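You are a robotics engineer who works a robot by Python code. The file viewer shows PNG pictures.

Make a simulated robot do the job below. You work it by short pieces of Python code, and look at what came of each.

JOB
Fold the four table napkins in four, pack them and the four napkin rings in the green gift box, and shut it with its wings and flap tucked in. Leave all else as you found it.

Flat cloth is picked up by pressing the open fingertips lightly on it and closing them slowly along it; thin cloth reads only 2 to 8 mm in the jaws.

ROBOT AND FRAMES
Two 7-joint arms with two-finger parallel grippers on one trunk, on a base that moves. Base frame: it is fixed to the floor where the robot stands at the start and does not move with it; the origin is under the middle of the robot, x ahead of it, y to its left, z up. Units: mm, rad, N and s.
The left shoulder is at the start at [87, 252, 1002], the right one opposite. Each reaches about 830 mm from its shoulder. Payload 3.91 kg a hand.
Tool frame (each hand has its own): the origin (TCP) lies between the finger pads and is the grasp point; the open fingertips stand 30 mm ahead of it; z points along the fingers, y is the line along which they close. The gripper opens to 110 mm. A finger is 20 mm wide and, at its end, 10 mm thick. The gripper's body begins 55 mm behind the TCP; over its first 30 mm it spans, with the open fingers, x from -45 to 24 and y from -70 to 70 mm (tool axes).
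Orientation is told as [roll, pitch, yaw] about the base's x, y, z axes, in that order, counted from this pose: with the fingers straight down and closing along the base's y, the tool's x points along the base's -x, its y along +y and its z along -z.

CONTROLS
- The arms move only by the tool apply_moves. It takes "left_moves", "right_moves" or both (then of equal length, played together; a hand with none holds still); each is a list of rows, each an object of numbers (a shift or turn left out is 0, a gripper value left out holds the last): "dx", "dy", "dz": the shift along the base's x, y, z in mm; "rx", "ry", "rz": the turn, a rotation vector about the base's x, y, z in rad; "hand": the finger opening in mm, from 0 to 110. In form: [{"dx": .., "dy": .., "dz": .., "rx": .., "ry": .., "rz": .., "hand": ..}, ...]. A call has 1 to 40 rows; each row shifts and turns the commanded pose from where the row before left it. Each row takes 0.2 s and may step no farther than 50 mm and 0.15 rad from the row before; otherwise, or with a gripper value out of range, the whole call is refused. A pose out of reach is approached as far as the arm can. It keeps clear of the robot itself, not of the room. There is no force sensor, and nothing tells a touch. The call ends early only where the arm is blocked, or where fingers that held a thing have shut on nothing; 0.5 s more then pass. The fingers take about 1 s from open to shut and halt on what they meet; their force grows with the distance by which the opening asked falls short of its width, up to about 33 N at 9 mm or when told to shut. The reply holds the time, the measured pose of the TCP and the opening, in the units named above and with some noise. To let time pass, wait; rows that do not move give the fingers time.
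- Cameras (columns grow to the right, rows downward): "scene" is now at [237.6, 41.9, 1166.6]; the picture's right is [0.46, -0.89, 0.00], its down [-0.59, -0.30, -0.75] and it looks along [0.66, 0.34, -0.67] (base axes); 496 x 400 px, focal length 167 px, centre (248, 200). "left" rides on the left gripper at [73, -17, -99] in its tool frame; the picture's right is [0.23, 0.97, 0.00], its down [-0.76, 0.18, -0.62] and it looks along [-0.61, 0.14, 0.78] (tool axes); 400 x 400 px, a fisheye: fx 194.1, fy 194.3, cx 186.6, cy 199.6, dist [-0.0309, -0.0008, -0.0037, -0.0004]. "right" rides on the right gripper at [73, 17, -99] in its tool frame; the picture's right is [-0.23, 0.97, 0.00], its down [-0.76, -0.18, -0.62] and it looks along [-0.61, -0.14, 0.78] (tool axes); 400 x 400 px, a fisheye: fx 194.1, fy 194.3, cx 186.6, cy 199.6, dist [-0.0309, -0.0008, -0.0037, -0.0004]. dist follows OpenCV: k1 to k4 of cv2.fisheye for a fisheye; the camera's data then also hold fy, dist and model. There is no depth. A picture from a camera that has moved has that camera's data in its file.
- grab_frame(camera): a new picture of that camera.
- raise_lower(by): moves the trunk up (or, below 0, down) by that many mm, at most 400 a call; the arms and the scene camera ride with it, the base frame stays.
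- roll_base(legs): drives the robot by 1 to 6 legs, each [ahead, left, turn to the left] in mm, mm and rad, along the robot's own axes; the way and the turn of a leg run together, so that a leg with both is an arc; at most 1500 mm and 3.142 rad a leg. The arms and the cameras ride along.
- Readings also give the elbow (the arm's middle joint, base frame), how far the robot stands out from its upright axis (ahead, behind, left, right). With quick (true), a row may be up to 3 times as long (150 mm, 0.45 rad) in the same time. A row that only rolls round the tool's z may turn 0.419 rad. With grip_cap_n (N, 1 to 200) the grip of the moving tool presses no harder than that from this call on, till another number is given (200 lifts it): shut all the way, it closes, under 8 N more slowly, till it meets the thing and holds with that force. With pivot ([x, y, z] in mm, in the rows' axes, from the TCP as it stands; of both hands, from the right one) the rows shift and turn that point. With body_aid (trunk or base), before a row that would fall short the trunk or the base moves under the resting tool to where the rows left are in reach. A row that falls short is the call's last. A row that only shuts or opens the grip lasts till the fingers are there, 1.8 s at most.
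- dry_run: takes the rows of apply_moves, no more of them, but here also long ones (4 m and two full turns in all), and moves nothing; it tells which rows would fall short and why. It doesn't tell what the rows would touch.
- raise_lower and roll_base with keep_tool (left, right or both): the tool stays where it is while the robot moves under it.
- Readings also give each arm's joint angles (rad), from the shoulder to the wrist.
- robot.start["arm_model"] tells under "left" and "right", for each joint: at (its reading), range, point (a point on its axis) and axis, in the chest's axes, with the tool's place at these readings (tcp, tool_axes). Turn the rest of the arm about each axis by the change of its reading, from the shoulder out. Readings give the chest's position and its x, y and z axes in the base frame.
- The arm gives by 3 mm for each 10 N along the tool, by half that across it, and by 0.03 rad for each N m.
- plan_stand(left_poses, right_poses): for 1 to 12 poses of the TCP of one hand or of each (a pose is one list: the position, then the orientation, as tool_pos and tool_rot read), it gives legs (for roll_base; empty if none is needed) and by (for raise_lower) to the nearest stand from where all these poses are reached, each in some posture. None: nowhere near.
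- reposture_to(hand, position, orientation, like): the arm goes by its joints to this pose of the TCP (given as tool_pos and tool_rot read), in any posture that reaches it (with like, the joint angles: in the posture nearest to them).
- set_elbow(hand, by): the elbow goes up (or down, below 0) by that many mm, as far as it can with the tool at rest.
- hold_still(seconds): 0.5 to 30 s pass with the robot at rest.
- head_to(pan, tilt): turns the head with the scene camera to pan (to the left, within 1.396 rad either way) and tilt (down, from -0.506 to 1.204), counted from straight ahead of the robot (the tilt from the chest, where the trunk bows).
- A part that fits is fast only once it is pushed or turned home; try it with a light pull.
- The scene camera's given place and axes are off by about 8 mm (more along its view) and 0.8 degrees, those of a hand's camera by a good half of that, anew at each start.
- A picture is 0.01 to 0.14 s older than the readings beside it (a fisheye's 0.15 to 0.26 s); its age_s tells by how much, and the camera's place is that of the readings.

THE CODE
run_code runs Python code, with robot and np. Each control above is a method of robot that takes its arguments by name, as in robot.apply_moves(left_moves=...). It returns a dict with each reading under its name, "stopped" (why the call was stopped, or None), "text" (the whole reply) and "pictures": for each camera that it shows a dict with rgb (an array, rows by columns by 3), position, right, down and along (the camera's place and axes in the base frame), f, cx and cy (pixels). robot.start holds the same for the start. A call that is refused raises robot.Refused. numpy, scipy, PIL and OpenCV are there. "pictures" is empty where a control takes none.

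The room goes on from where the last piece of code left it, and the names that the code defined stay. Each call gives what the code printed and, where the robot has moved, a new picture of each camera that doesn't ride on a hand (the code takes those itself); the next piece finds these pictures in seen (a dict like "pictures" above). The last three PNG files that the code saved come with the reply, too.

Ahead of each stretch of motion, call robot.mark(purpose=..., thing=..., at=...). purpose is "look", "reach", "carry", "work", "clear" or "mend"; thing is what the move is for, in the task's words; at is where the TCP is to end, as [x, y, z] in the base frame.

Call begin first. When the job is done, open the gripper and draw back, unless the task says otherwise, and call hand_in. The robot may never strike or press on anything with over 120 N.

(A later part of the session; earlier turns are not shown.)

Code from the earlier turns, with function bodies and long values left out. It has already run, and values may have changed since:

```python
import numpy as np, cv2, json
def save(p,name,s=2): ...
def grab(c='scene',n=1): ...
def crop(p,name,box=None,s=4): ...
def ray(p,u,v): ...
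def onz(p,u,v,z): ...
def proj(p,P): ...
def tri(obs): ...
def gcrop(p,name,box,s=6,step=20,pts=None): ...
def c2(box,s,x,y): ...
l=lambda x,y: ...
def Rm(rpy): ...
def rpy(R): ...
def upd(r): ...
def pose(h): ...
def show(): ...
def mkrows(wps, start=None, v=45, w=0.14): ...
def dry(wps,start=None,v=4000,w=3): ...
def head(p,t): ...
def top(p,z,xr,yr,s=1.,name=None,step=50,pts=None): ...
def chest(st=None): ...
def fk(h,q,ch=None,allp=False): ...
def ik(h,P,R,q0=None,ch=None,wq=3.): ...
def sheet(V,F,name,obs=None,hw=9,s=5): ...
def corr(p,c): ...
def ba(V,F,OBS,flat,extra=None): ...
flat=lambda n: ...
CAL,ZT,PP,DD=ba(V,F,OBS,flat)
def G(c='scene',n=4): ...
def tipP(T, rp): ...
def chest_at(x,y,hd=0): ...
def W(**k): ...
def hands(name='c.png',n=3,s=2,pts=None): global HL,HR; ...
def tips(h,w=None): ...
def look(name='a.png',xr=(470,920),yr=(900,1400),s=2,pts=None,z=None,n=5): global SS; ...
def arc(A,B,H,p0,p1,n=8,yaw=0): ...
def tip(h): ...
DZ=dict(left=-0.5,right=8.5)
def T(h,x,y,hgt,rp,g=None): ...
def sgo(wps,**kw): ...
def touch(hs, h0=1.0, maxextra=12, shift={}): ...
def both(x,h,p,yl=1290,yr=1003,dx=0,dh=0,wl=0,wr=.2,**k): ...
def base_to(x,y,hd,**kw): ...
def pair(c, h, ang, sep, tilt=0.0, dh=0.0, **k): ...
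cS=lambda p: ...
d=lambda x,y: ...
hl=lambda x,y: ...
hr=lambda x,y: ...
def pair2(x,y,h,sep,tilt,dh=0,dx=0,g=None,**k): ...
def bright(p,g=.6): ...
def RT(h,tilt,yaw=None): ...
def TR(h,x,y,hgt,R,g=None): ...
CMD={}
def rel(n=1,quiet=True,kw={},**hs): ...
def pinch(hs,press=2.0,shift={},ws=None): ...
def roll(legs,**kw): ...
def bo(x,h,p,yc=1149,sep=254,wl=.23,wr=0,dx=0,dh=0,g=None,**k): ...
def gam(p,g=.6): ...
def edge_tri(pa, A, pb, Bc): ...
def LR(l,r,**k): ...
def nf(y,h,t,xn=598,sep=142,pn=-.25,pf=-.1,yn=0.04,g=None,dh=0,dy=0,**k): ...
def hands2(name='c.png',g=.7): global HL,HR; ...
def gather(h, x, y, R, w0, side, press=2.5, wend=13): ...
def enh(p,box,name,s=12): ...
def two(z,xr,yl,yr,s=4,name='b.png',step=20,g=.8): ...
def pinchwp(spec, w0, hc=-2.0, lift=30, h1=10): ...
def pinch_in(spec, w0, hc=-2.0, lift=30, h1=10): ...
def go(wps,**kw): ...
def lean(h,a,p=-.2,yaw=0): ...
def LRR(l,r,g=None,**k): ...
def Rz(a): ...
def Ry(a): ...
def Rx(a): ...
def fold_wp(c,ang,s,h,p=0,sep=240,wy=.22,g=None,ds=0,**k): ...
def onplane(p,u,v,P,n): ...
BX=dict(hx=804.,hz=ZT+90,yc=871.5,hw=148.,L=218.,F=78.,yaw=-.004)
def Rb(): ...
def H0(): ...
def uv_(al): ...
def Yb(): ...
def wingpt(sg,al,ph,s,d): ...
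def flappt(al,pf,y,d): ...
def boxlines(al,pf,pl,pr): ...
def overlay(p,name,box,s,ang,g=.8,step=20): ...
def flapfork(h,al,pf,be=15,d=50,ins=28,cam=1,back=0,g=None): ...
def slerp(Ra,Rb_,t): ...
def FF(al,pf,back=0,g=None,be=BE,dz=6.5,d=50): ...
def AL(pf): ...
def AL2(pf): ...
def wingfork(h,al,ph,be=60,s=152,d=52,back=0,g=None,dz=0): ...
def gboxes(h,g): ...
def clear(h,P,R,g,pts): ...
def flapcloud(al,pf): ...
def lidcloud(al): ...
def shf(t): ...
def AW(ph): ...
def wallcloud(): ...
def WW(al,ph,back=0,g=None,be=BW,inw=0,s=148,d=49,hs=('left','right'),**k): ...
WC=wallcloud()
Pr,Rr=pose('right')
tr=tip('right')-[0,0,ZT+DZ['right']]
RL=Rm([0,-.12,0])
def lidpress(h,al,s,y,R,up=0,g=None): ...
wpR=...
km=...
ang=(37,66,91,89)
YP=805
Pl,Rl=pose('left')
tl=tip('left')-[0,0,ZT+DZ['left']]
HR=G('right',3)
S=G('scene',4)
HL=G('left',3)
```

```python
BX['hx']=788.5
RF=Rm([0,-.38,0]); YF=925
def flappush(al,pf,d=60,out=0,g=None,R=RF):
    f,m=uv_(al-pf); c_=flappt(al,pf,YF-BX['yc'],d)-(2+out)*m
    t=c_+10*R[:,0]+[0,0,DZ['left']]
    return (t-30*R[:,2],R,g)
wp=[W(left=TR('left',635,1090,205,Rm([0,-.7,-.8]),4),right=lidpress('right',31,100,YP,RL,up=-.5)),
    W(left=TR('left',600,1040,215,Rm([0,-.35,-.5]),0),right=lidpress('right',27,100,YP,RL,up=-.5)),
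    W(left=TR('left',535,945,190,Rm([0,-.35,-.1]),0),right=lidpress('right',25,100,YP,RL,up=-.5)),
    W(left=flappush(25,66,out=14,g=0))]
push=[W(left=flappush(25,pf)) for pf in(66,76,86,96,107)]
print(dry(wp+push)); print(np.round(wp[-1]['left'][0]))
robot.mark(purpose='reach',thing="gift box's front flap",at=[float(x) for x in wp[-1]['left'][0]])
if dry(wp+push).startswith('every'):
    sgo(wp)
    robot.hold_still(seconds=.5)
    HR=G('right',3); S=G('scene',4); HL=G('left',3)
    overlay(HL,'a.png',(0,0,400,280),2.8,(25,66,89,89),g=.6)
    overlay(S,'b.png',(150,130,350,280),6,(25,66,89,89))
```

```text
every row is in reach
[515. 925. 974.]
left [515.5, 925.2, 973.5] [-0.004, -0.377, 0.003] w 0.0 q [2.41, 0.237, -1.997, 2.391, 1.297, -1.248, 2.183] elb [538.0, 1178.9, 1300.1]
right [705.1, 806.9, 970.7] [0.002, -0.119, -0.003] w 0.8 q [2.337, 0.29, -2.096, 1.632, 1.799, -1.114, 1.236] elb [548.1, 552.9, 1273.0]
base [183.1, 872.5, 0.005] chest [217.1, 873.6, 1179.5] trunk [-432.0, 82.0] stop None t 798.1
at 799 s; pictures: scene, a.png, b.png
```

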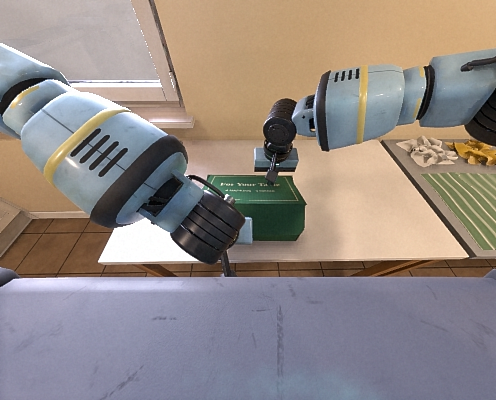

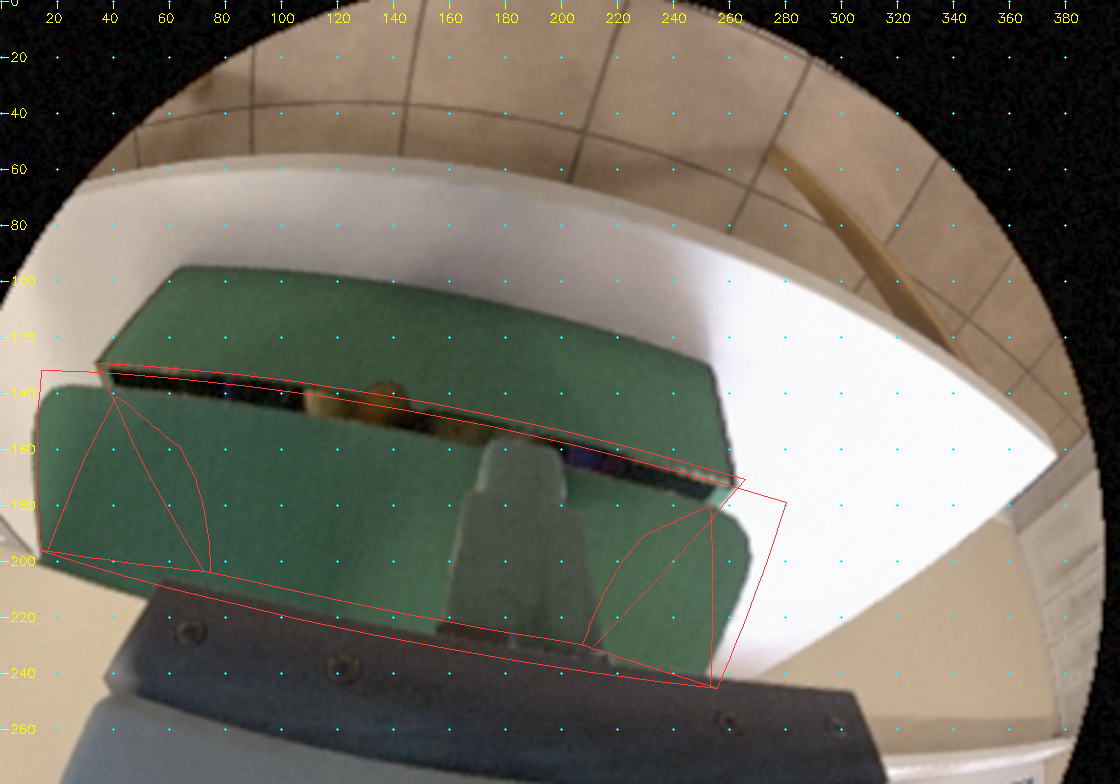

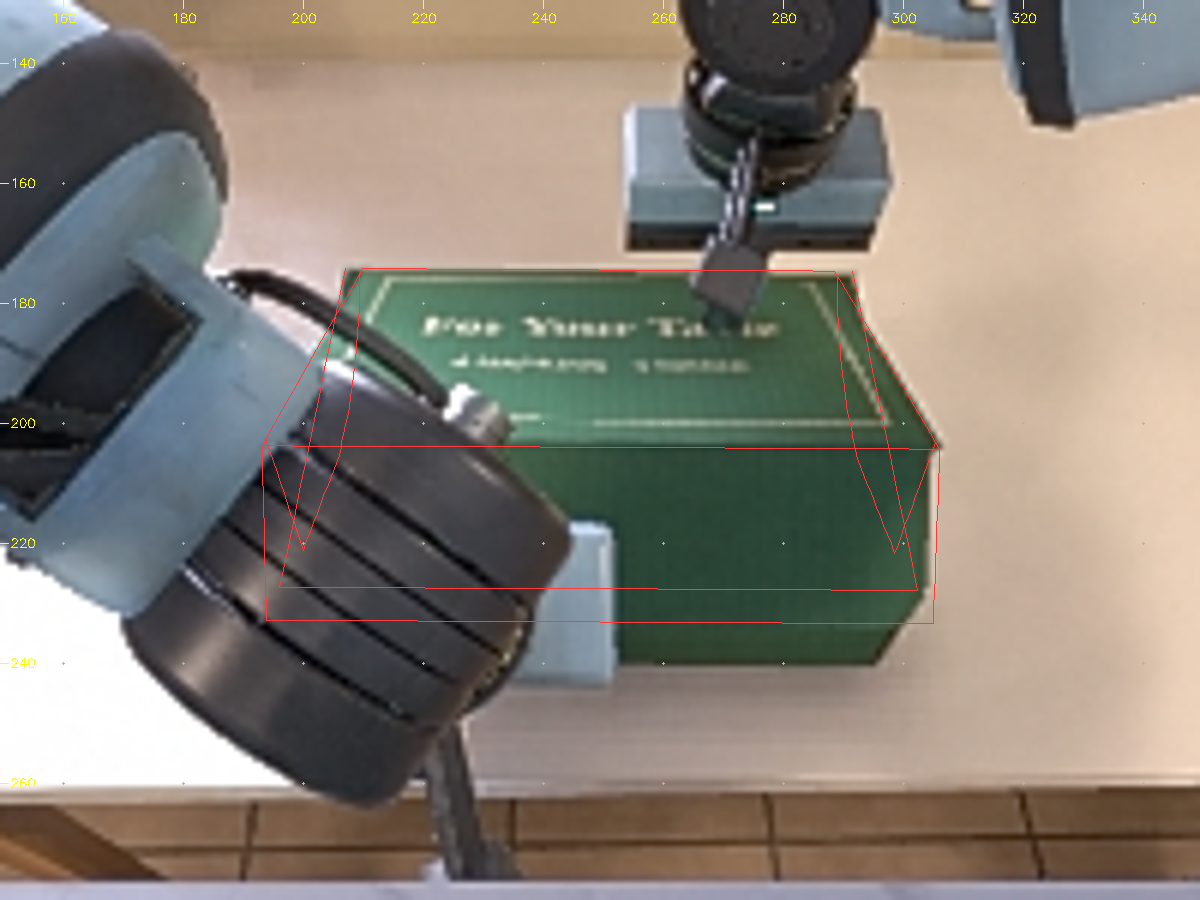

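```python
robot.mark(purpose='work',thing="gift box's front flap (tuck it in)",at=[float(x) for x in flappush(25,107,d=56)[0]])
sgo([W(left=flappush(25.3,pf,d=56),v=12) for pf in(65,75,86,97,107)])
robot.hold_still(seconds=.5)
HR=G('right',3); S=G('scene',4); HL=G('left',3)
overlay(HL,'a.png',(0,60,320,280),3.6,(25.3,107,89,89),g=.55)
overlay(S,'b.png',(170,150,340,270),7,(25.3,107,89,89))
overlay(HR,'c.png',(0,0,400,260),2.8,(25.3,107,89,89),g=.6)
```

```text
left [560.9, 926.1, 945.4] [-0.002, -0.375, 0.0] w 0.0 q [2.332, 0.257, -2.086, 2.25, 1.218, -1.178, 2.059] elb [545.0, 1187.1, 1279.0]
right [704.3, 806.9, 969.1] [0.002, -0.117, -0.002] w 1.1 q [2.32, 0.286, -2.101, 1.627, 1.794, -1.105, 1.234] elb [548.1, 553.9, 1274.1]
base [183.1, 872.6, 0.005] chest [215.5, 874.0, 1183.4] trunk [-432.0, 82.0] stop None t 800.3
at 801 s; pictures: scene, a.png, b.png, c.png
```

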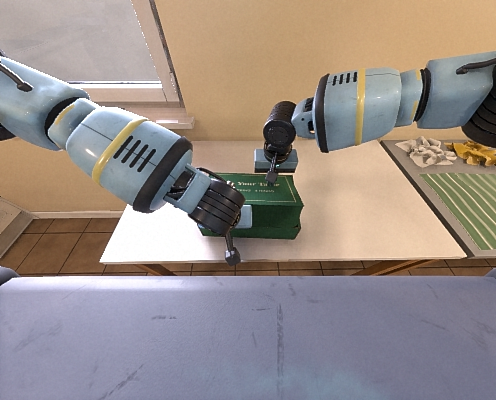

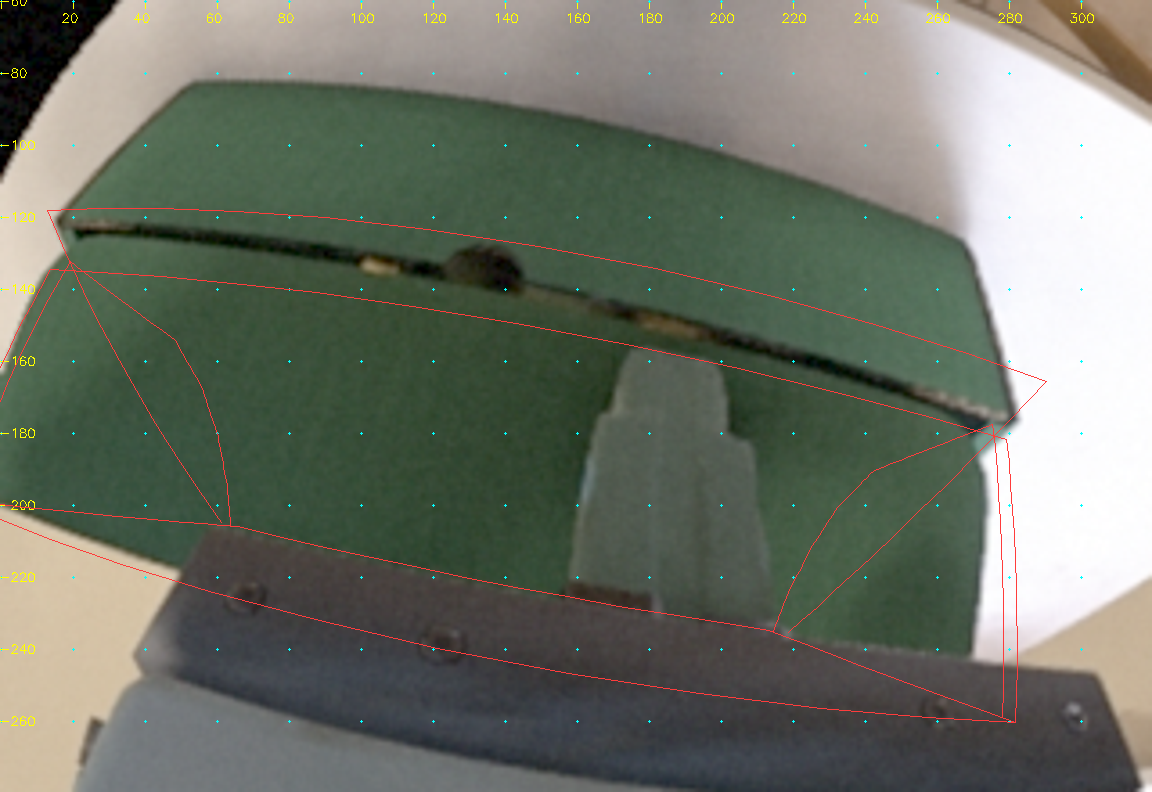

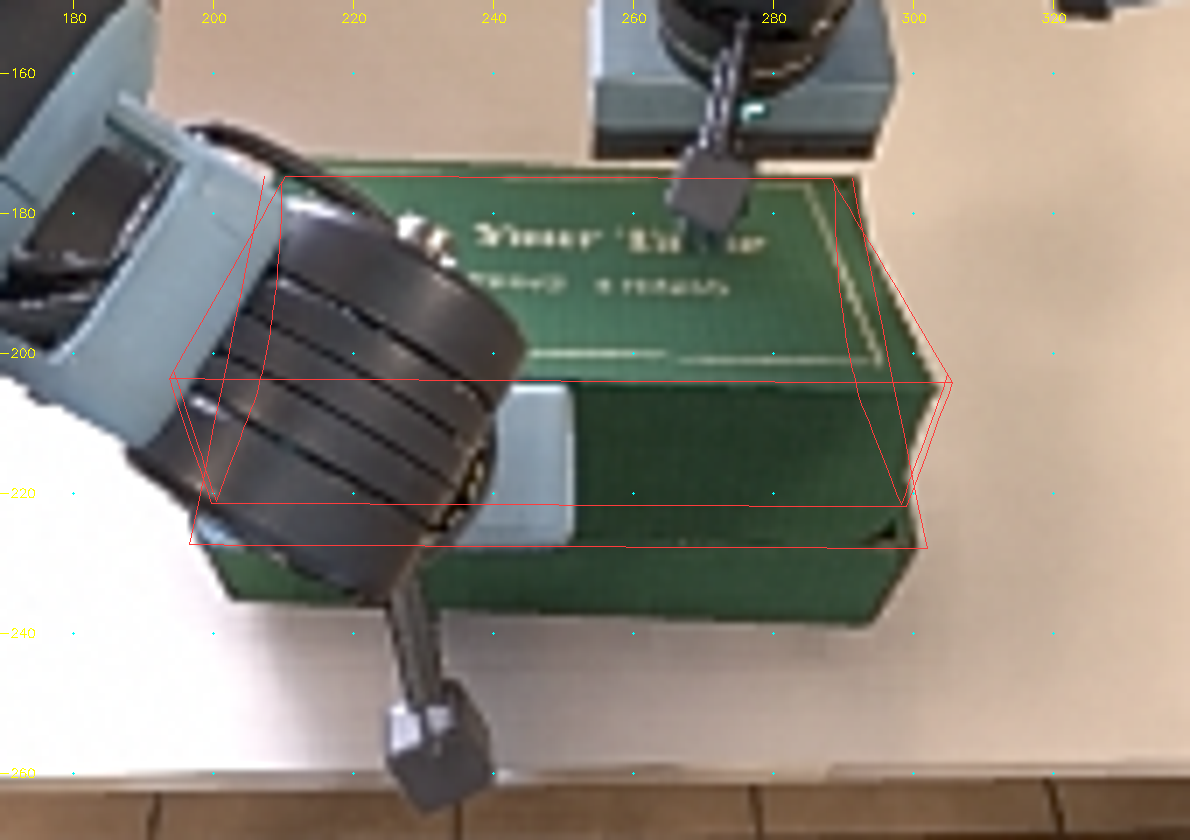

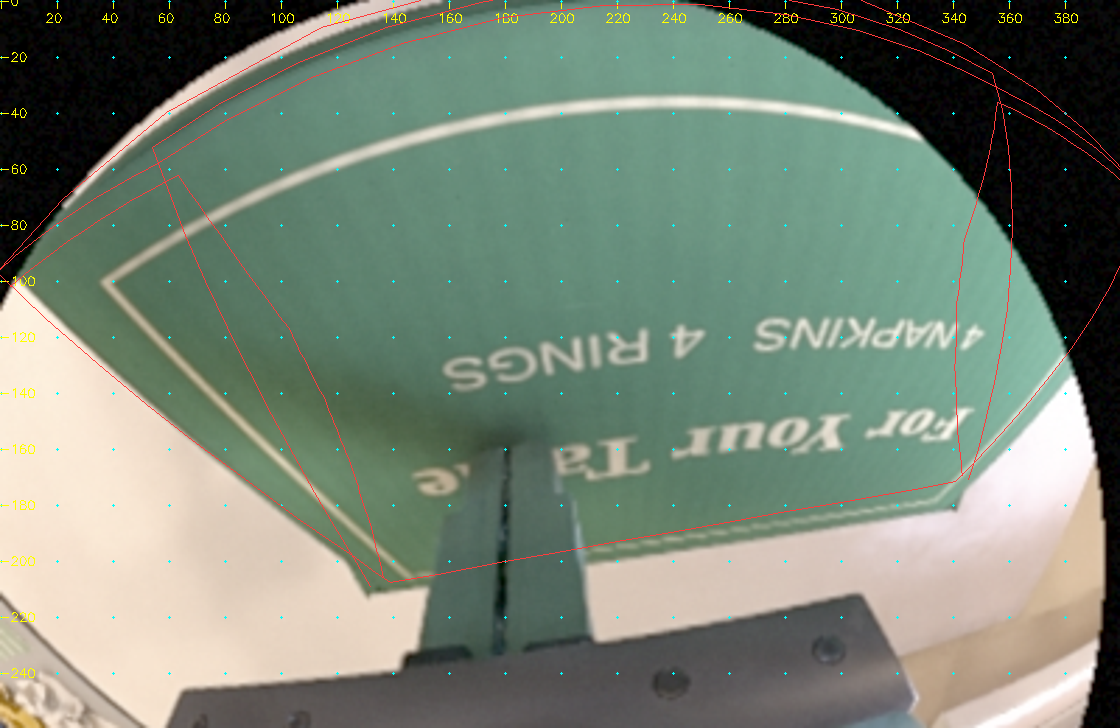

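```python
HL=G('left',8); S=G('scene',8)
gcrop(gam(HL,.5),'a.png',(0,70,160,210),s=8,step=10)
gcrop(gam(HL,.5),'b.png',(160,110,310,250),s=8,step=10)
gcrop(gam(S,.5),'c.png',(260,165,320,245),s=14,step=10)
```

```text
at 801 s; pictures: a.png, b.png, c.png
```

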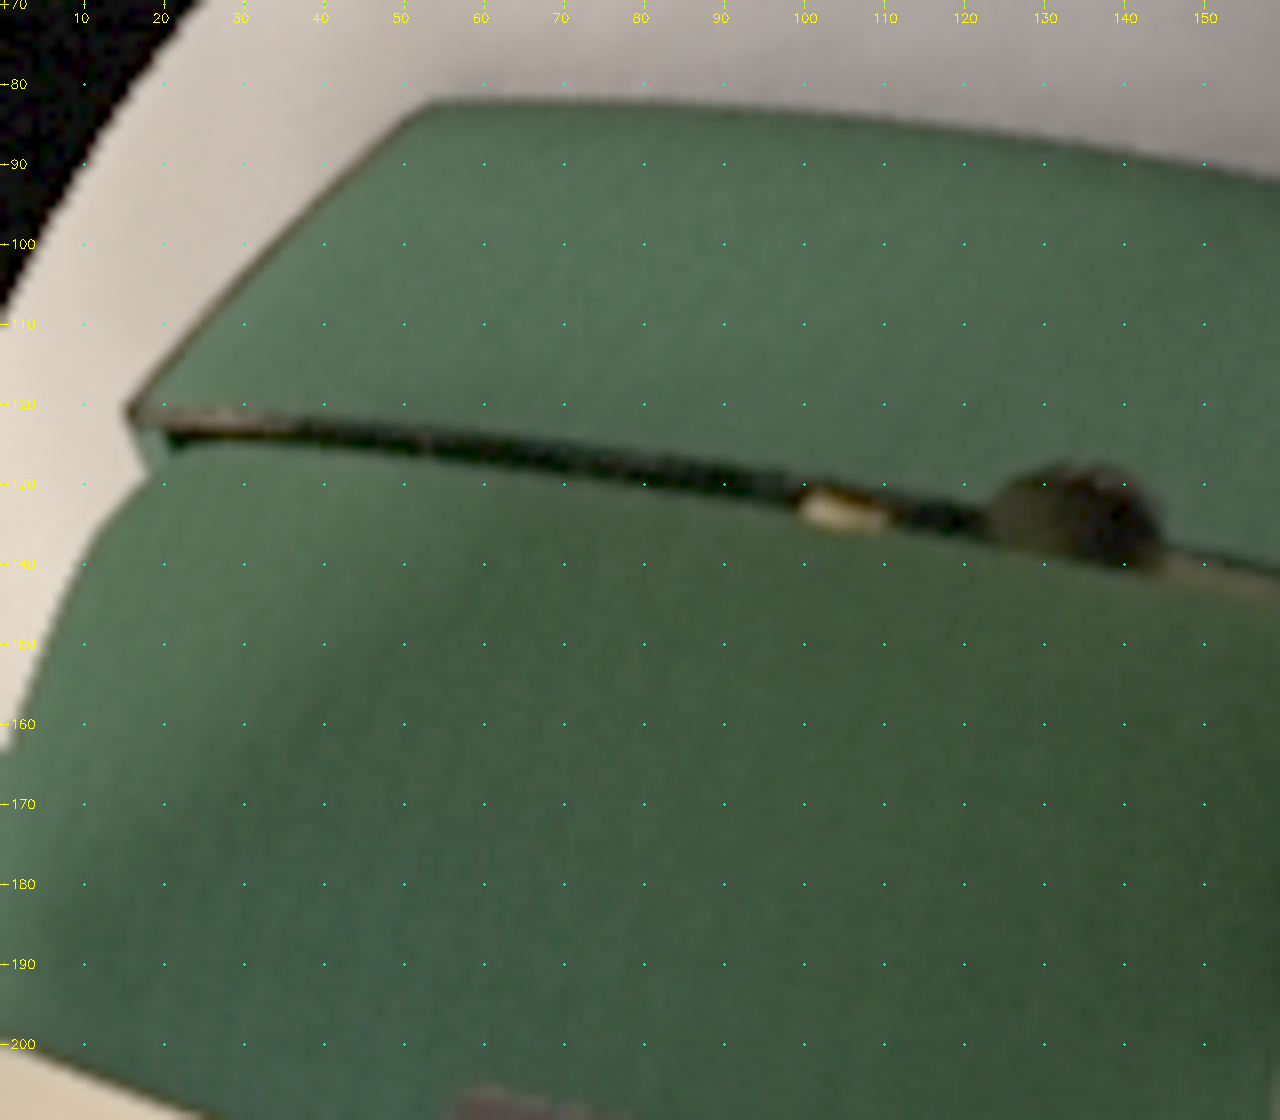

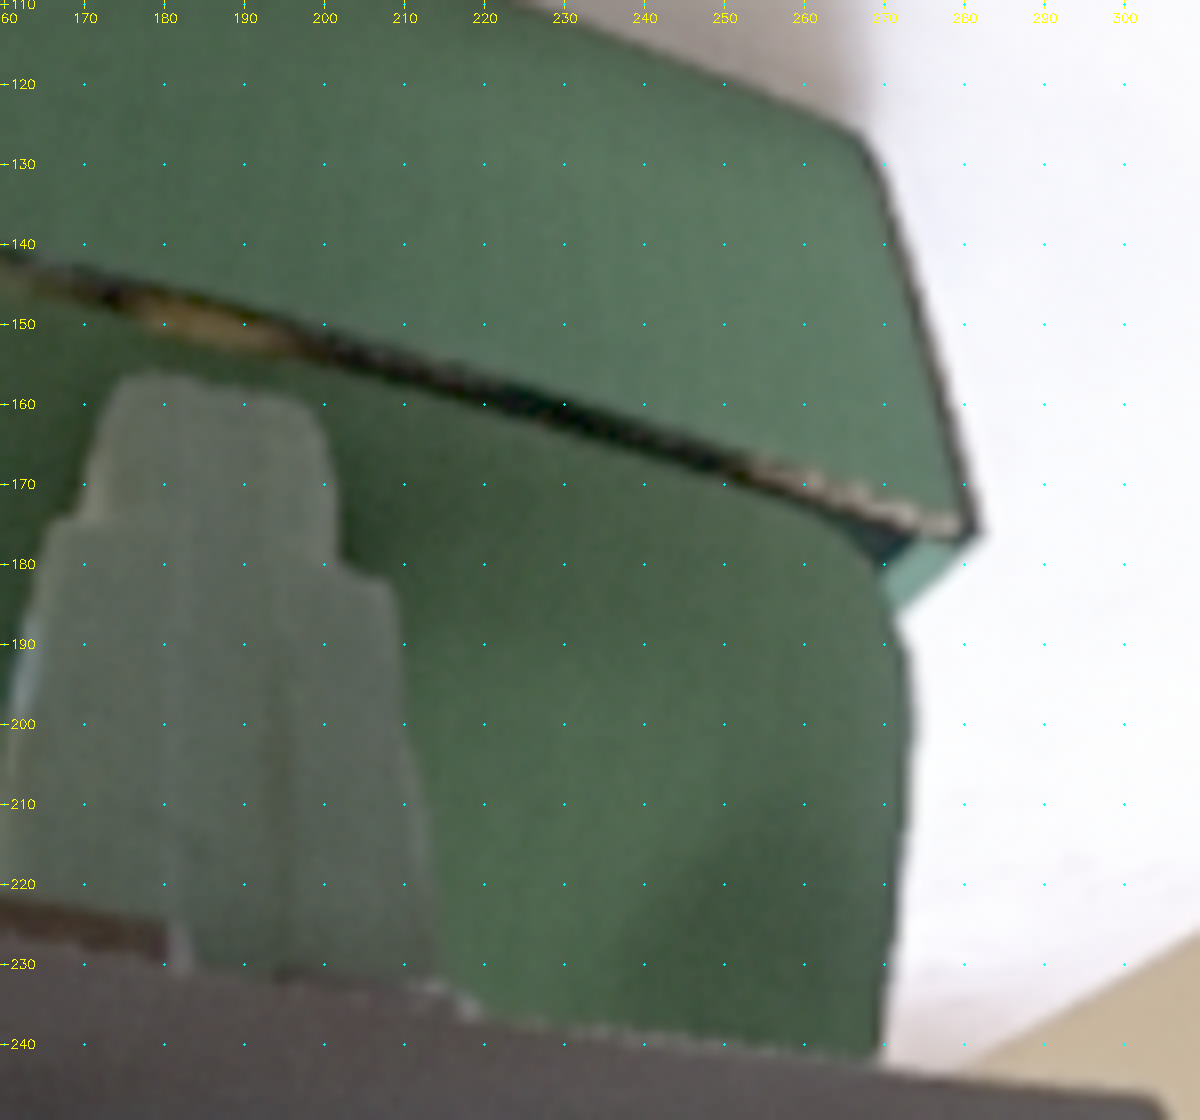

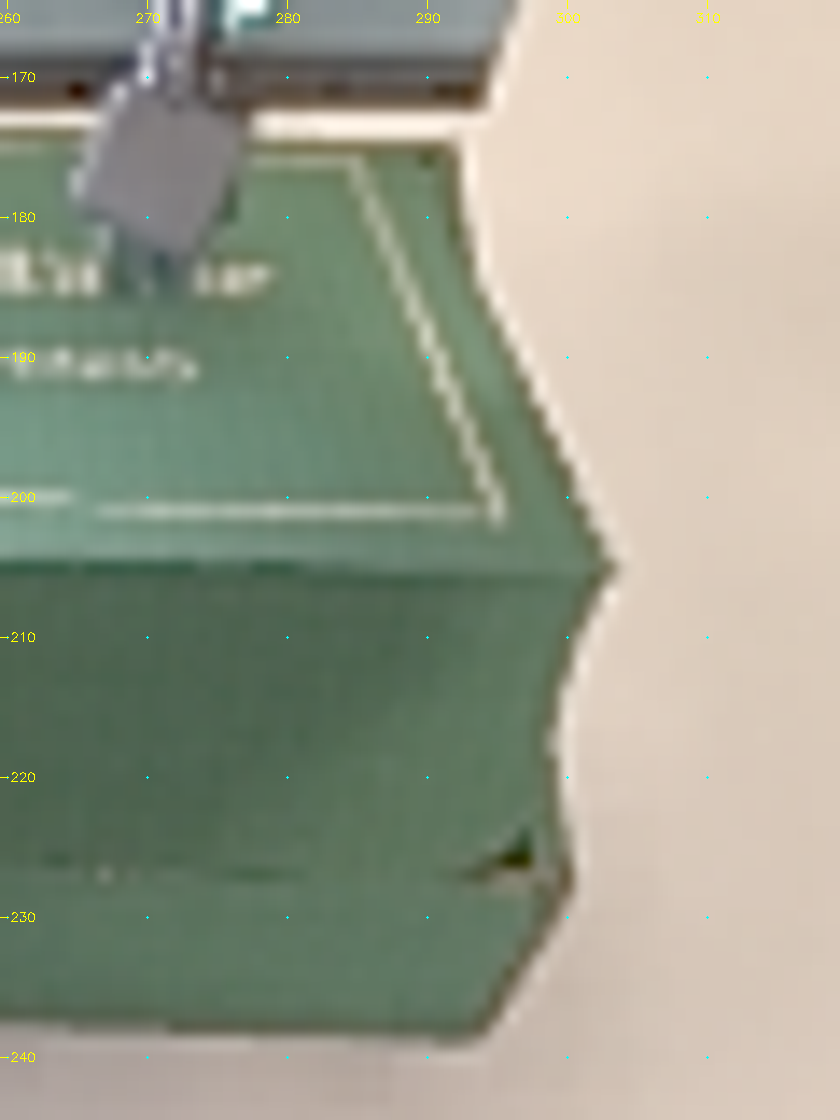

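```python
a=onz(HL,15.5,121,ZT+90); b=onz(HL,282,176,ZT+90); print('HL rim',np.round(a,1),np.round(b,1))
print('HL bot',np.round(onz(HL,53,82.3,ZT),1),np.round(onz(HL,267.5,126.5,ZT),1))
print('S rimR',np.round(onz(S,300.5,227.7,ZT+90),1),'botR',np.round(onz(S,294,238.8,ZT),1),'botL',np.round(onz(S,202.3,235.3,ZT),1),'backR',np.round(onz(S,292,174.7,ZT+90),1))
print('HR back',np.round(onz(HR,131,211.5,ZT+90+7),1),np.round(onz(HR,340.5,181,ZT+90+7),1))
yw=-np.arctan2(b[0]-a[0],b[1]-a[1]); mid=(a+b)/2
BX['yaw']=yw; hh=mid+Rz(yw)@np.array([220.,0,0]); BX['hx']=hh[0]; BX['yc']=hh[1]; print(BX)
for al in(22,23,24,25): print(al,np.round(proj(S,np.array([flappt(al,0,-148,0)-1.5*uv_(al)[1]+1.5*uv_(al)[0]])),1).tolist())
overlay(HL,'a.png',(0,60,320,280),3.6,(23.5,97,89,89),g=.55)
```

```text
HL rim [573.4 716.5 885.1] [ 587.7 1033.1  885.1]
HL bot [574.6 715.5 795.1] [ 589.2 1033.2  795.1]
S rimR [568.9 717.6 885.1] botR [571.  716.5 795.1] botL [ 582.6 1036.2  795.1] backR [790.3 709.8 885.1]
HR back [786.1 714.  892.1] [ 800.9 1018.8  892.1]
{'hx': np.float64(800.3624969994574), 'hz': np.float64(885.1449235024802), 'yc': np.float64(864.8352860147564), 'hw': 148.0, 'L': 218.0, 'F': 78.0, 'yaw': np.float64(-0.04513720775114456)}
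22 [[303.9, 206.3]]
23 [[304.2, 205.1]]
24 [[304.5, 203.9]]
25 [[304.7, 202.6]]
at 801 s; pictures: a.png
```

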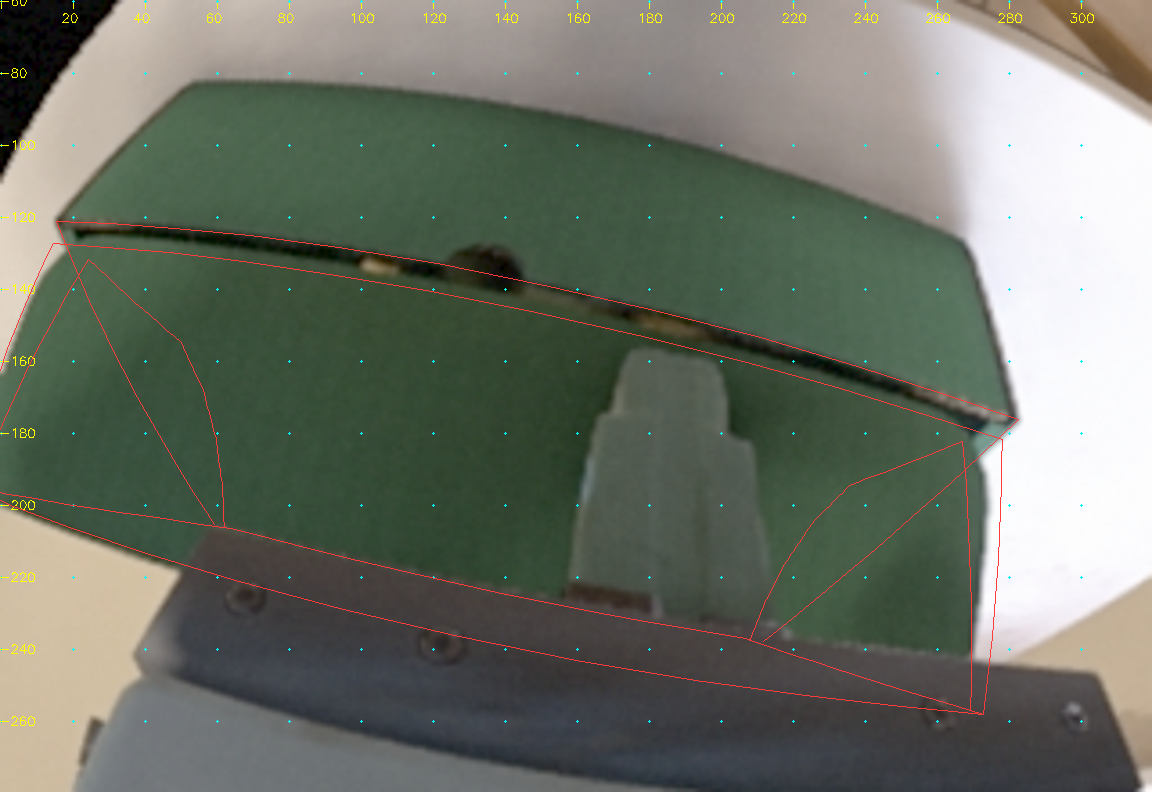

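```python
RBk=Rx(.15)@Rm([0,-.12,-.045])
RBk=Rm([0,-.14,-.045])
wp=[W(right=TR('right',722,810,160,RL,20)),W(right=TR('right',808,852,125,RBk,80)),W(right=TR('right',822,855,100,RBk,90)),W(right=TR('right',822,855,68,RBk,90),v=25),W(right=TR('right',808,855,68,RBk,90),v=7)]
print(dry(wp))
robot.mark(purpose='work',thing='gift box (steady its back wall)',at=[804,855,ZT+106])
sgo(wp)
robot.hold_still(seconds=.5)
HL=G('left',6); S=G('scene',6); HR=G('right',3)
def front():
    return
overlay(HL,'a.png',(0,60,320,280),3.6,(23,96,89,89),g=.55)
overlay(S,'b.png',(170,140,340,260),7,(23,96,89,89))
overlay(HR,'c.png',(0,0,400,260),2.8,(23,96,89,89),g=.6)
```

```text
every row is in reach
left [560.9, 925.9, 946.7] [-0.003, -0.375, 0.0] w 0.0 q [2.351, 0.262, -2.073, 2.258, 1.232, -1.185, 2.058] elb [545.1, 1188.1, 1278.1]
right [805.1, 855.8, 903.2] [0.007, -0.147, -0.052] w 90.1 q [2.065, 0.005, -2.072, 0.97, 1.819, -1.129, 0.983] elb [570.0, 648.0, 1186.0]
base [183.1, 872.6, 0.005] chest [217.4, 873.5, 1179.0] trunk [-432.0, 82.0] stop None t 803.2
at 804 s; pictures: scene, a.png, b.png, c.png
```

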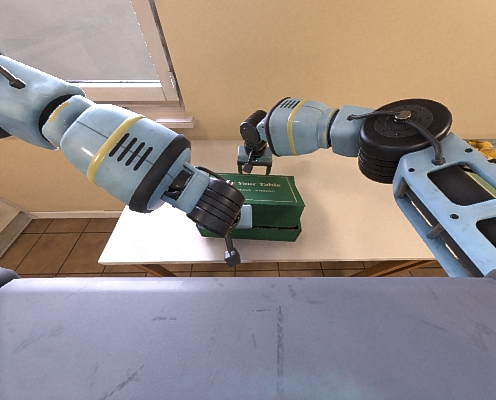

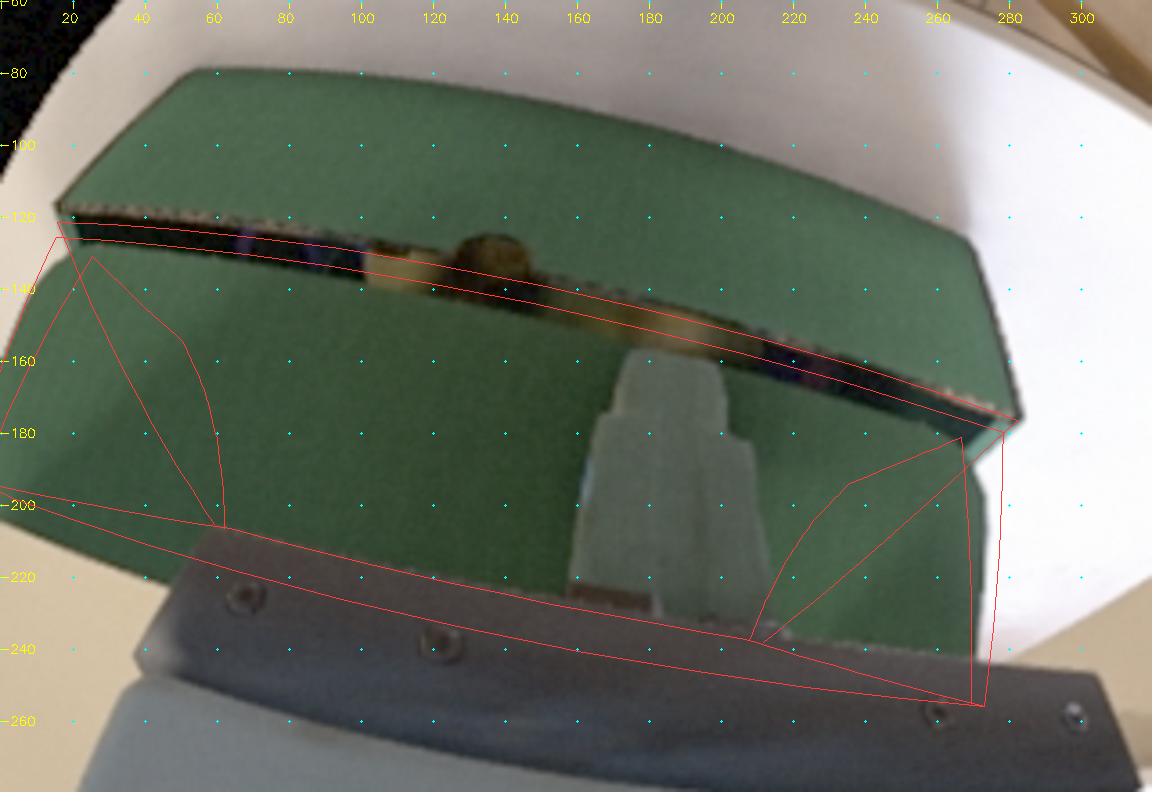

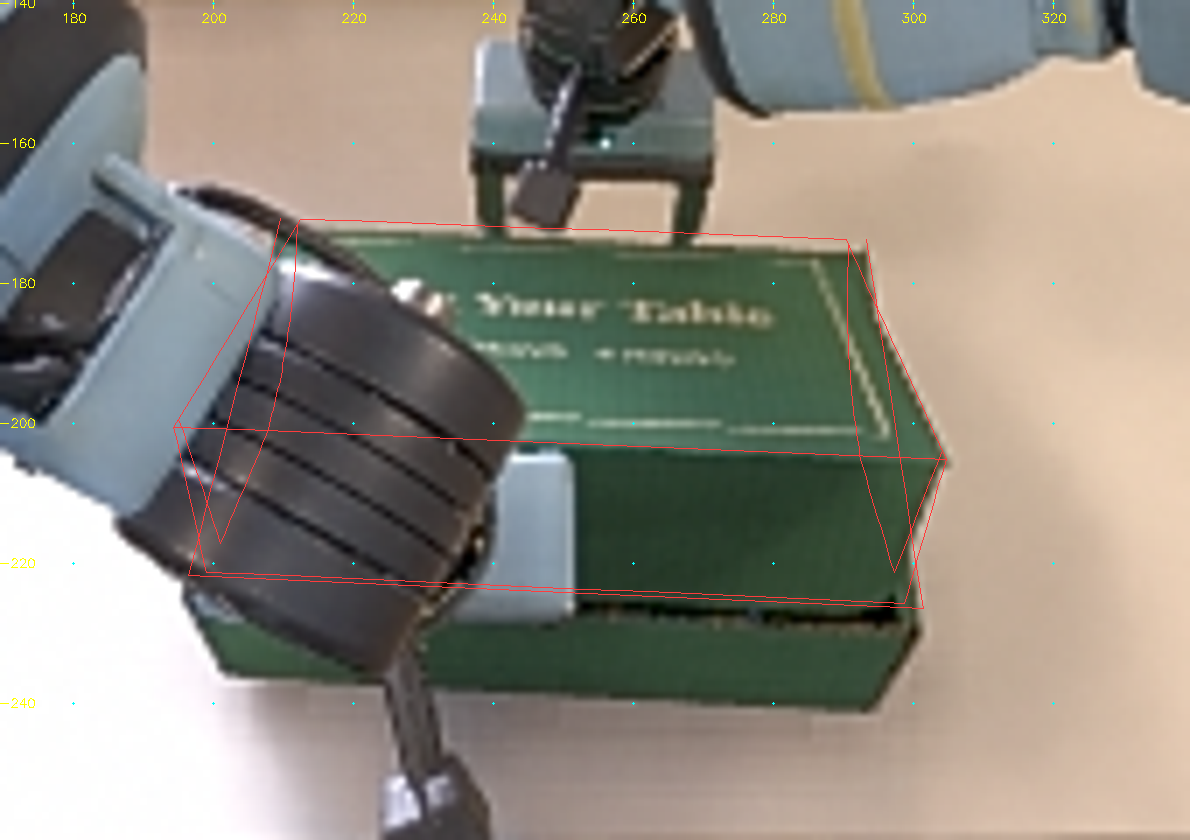

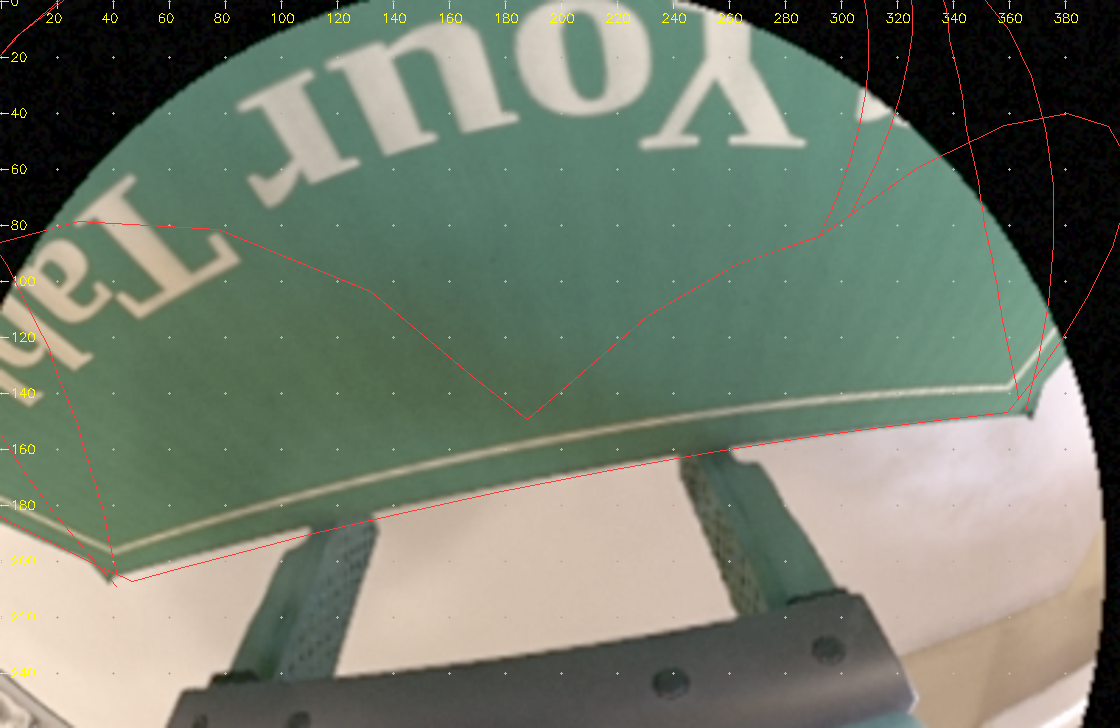

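```python
robot.mark(purpose='work',thing="gift box's front flap (tuck it in)",at=[565,926,923])
Pc,Rc=CMD['left']
go([W(left=(Pc+[4.5,0,0],Rc),n=2),W(left=(Pc+[4.5,0,-12],Rc),n=2),W(left=(Pc+[3.5,0,-24],Rc),n=2)])
robot.hold_still(seconds=.5)
HL=G('left',6); S=G('scene',6)
gcrop(gam(HL,.55),'a.png',(0,50,320,270),s=3.6)
gcrop(gam(S,.65),'b.png',(170,140,340,260),s=7)
```

```text
left [564.7, 925.3, 922.3] [-0.002, -0.377, 0.0] w 0.0 q [2.306, 0.237, -2.122, 2.231, 1.161, -1.164, 2.087] elb [551.0, 1181.0, 1263.1]
right [804.6, 855.9, 902.8] [0.007, -0.143, -0.052] w 90.1 q [2.063, 0.005, -2.072, 0.972, 1.82, -1.129, 0.981] elb [570.0, 648.0, 1186.0]
base [183.1, 872.6, 0.005] chest [217.3, 873.5, 1179.3] trunk [-432.0, 82.0] stop None t 805.4
at 806 s; pictures: scene, a.png, b.png
```

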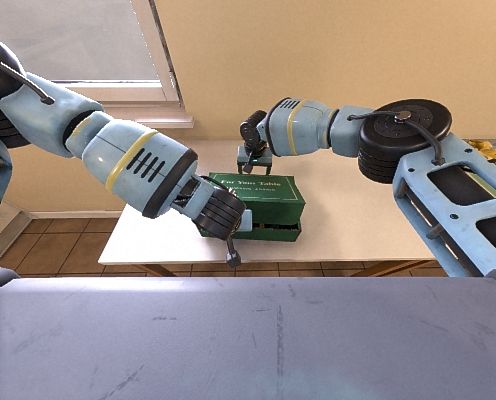

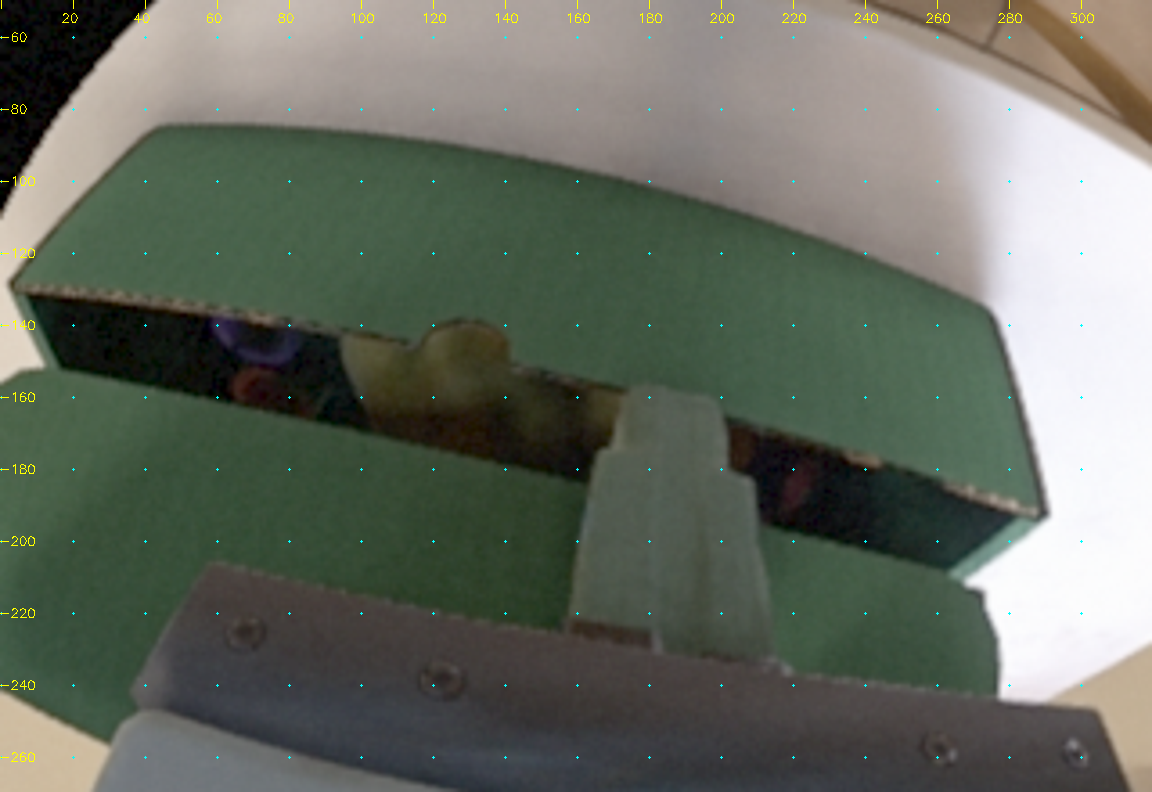

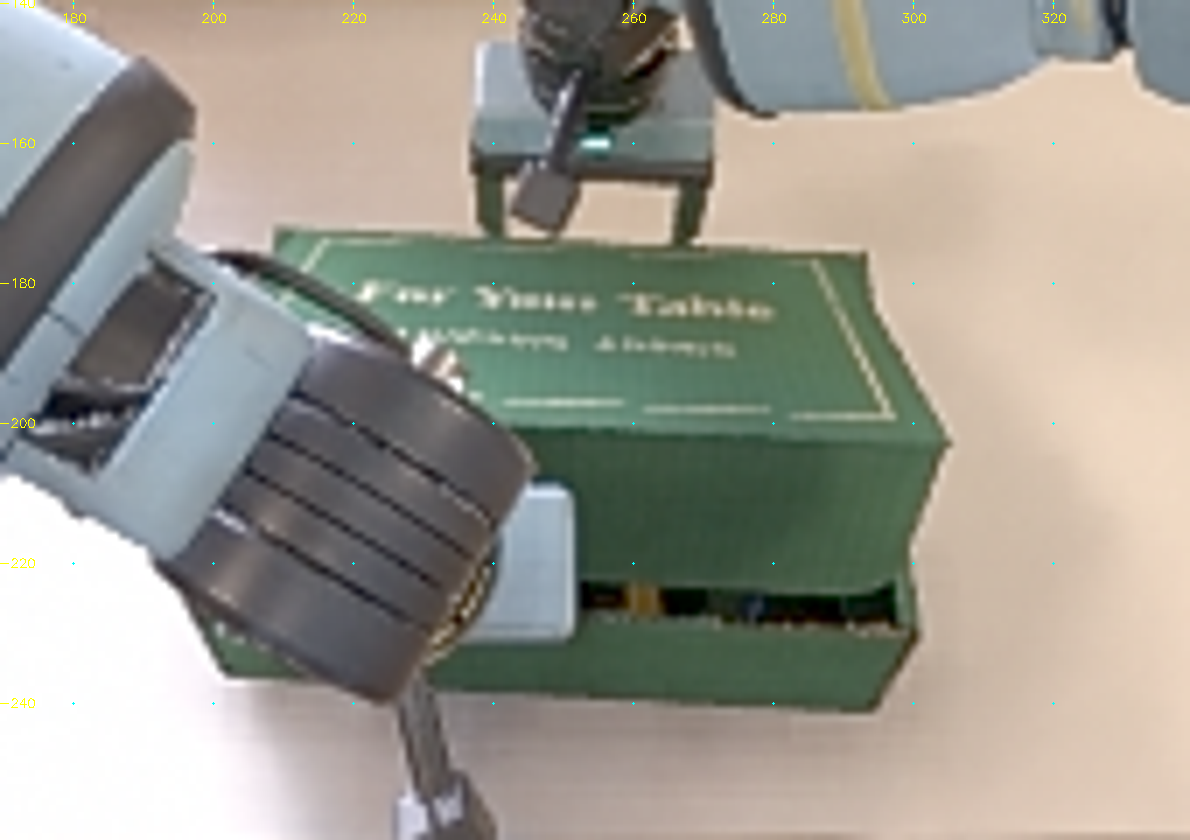

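```python
BX['hx']=794.; BX['yaw']=-.05; BX['yc']=864.5
robot.mark(purpose='work',thing="gift box's lid (press it down)",at=[float(x) for x in lidpress('right',16,140,YP,RL)[0]])
sgo([W(right=TR('right',813,854,85,RBk,80),v=25),W(right=TR('right',808,848,128,RBk,50)),W(right=TR('right',715,818,172,RL,0)),W(right=lidpress('right',25.5,140,YP,RL,up=8,g=0))],quiet=True)
HL=G('left',3)
gcrop(gam(HL,.55),'c.png',(0,50,320,270),s=3)
a=onz(HL,3,129,ZT+90); print(np.round(a,1))
```

```text
[562.1 723.9 885.1]
at 809 s; pictures: scene, c.png
```

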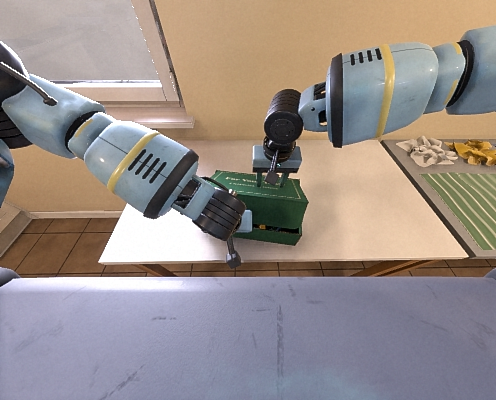

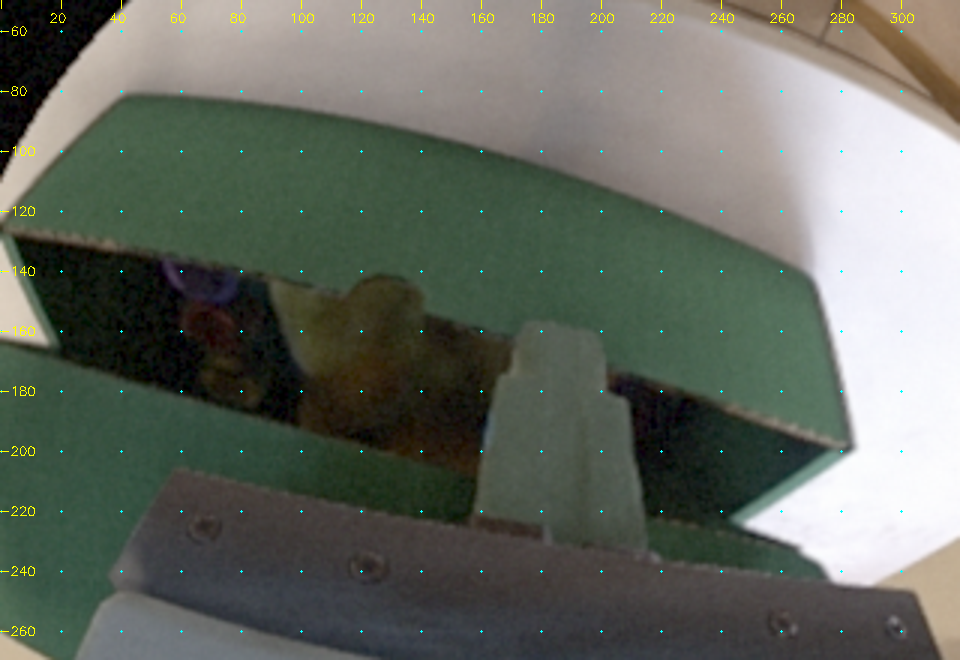

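```python
robot.hold_still(seconds=.5)
upd(robot.hold_still(seconds=.5)); show()
HL=G('left',6); S=G('scene',6); HR=G('right',4)
gcrop(gam(HL,.55),'a.png',(0,50,320,270),s=3.6)
gcrop(gam(S,.65),'b.png',(170,140,340,260),s=7,step=10)
gcrop(gam(HR,.6),'c.png',(0,0,400,260),s=2.8)
```

```text
left [565.0, 925.5, 922.7] [-0.003, -0.379, 0.0] w 0.0 q [2.302, 0.237, -2.124, 2.229, 1.159, -1.162, 2.086] elb [551.1, 1180.9, 1263.9]
right [670.9, 812.6, 997.6] [0.008, -0.115, -0.005] w 0.0 q [2.41, 0.314, -2.072, 1.763, 1.82, -1.131, 1.325] elb [538.1, 545.0, 1295.9]
base [183.1, 872.6, 0.005] chest [216.9, 873.6, 1180.3] trunk [-432.0, 82.0] stop None t 812.6
at 813 s; pictures: scene, a.png, b.png, c.png
```

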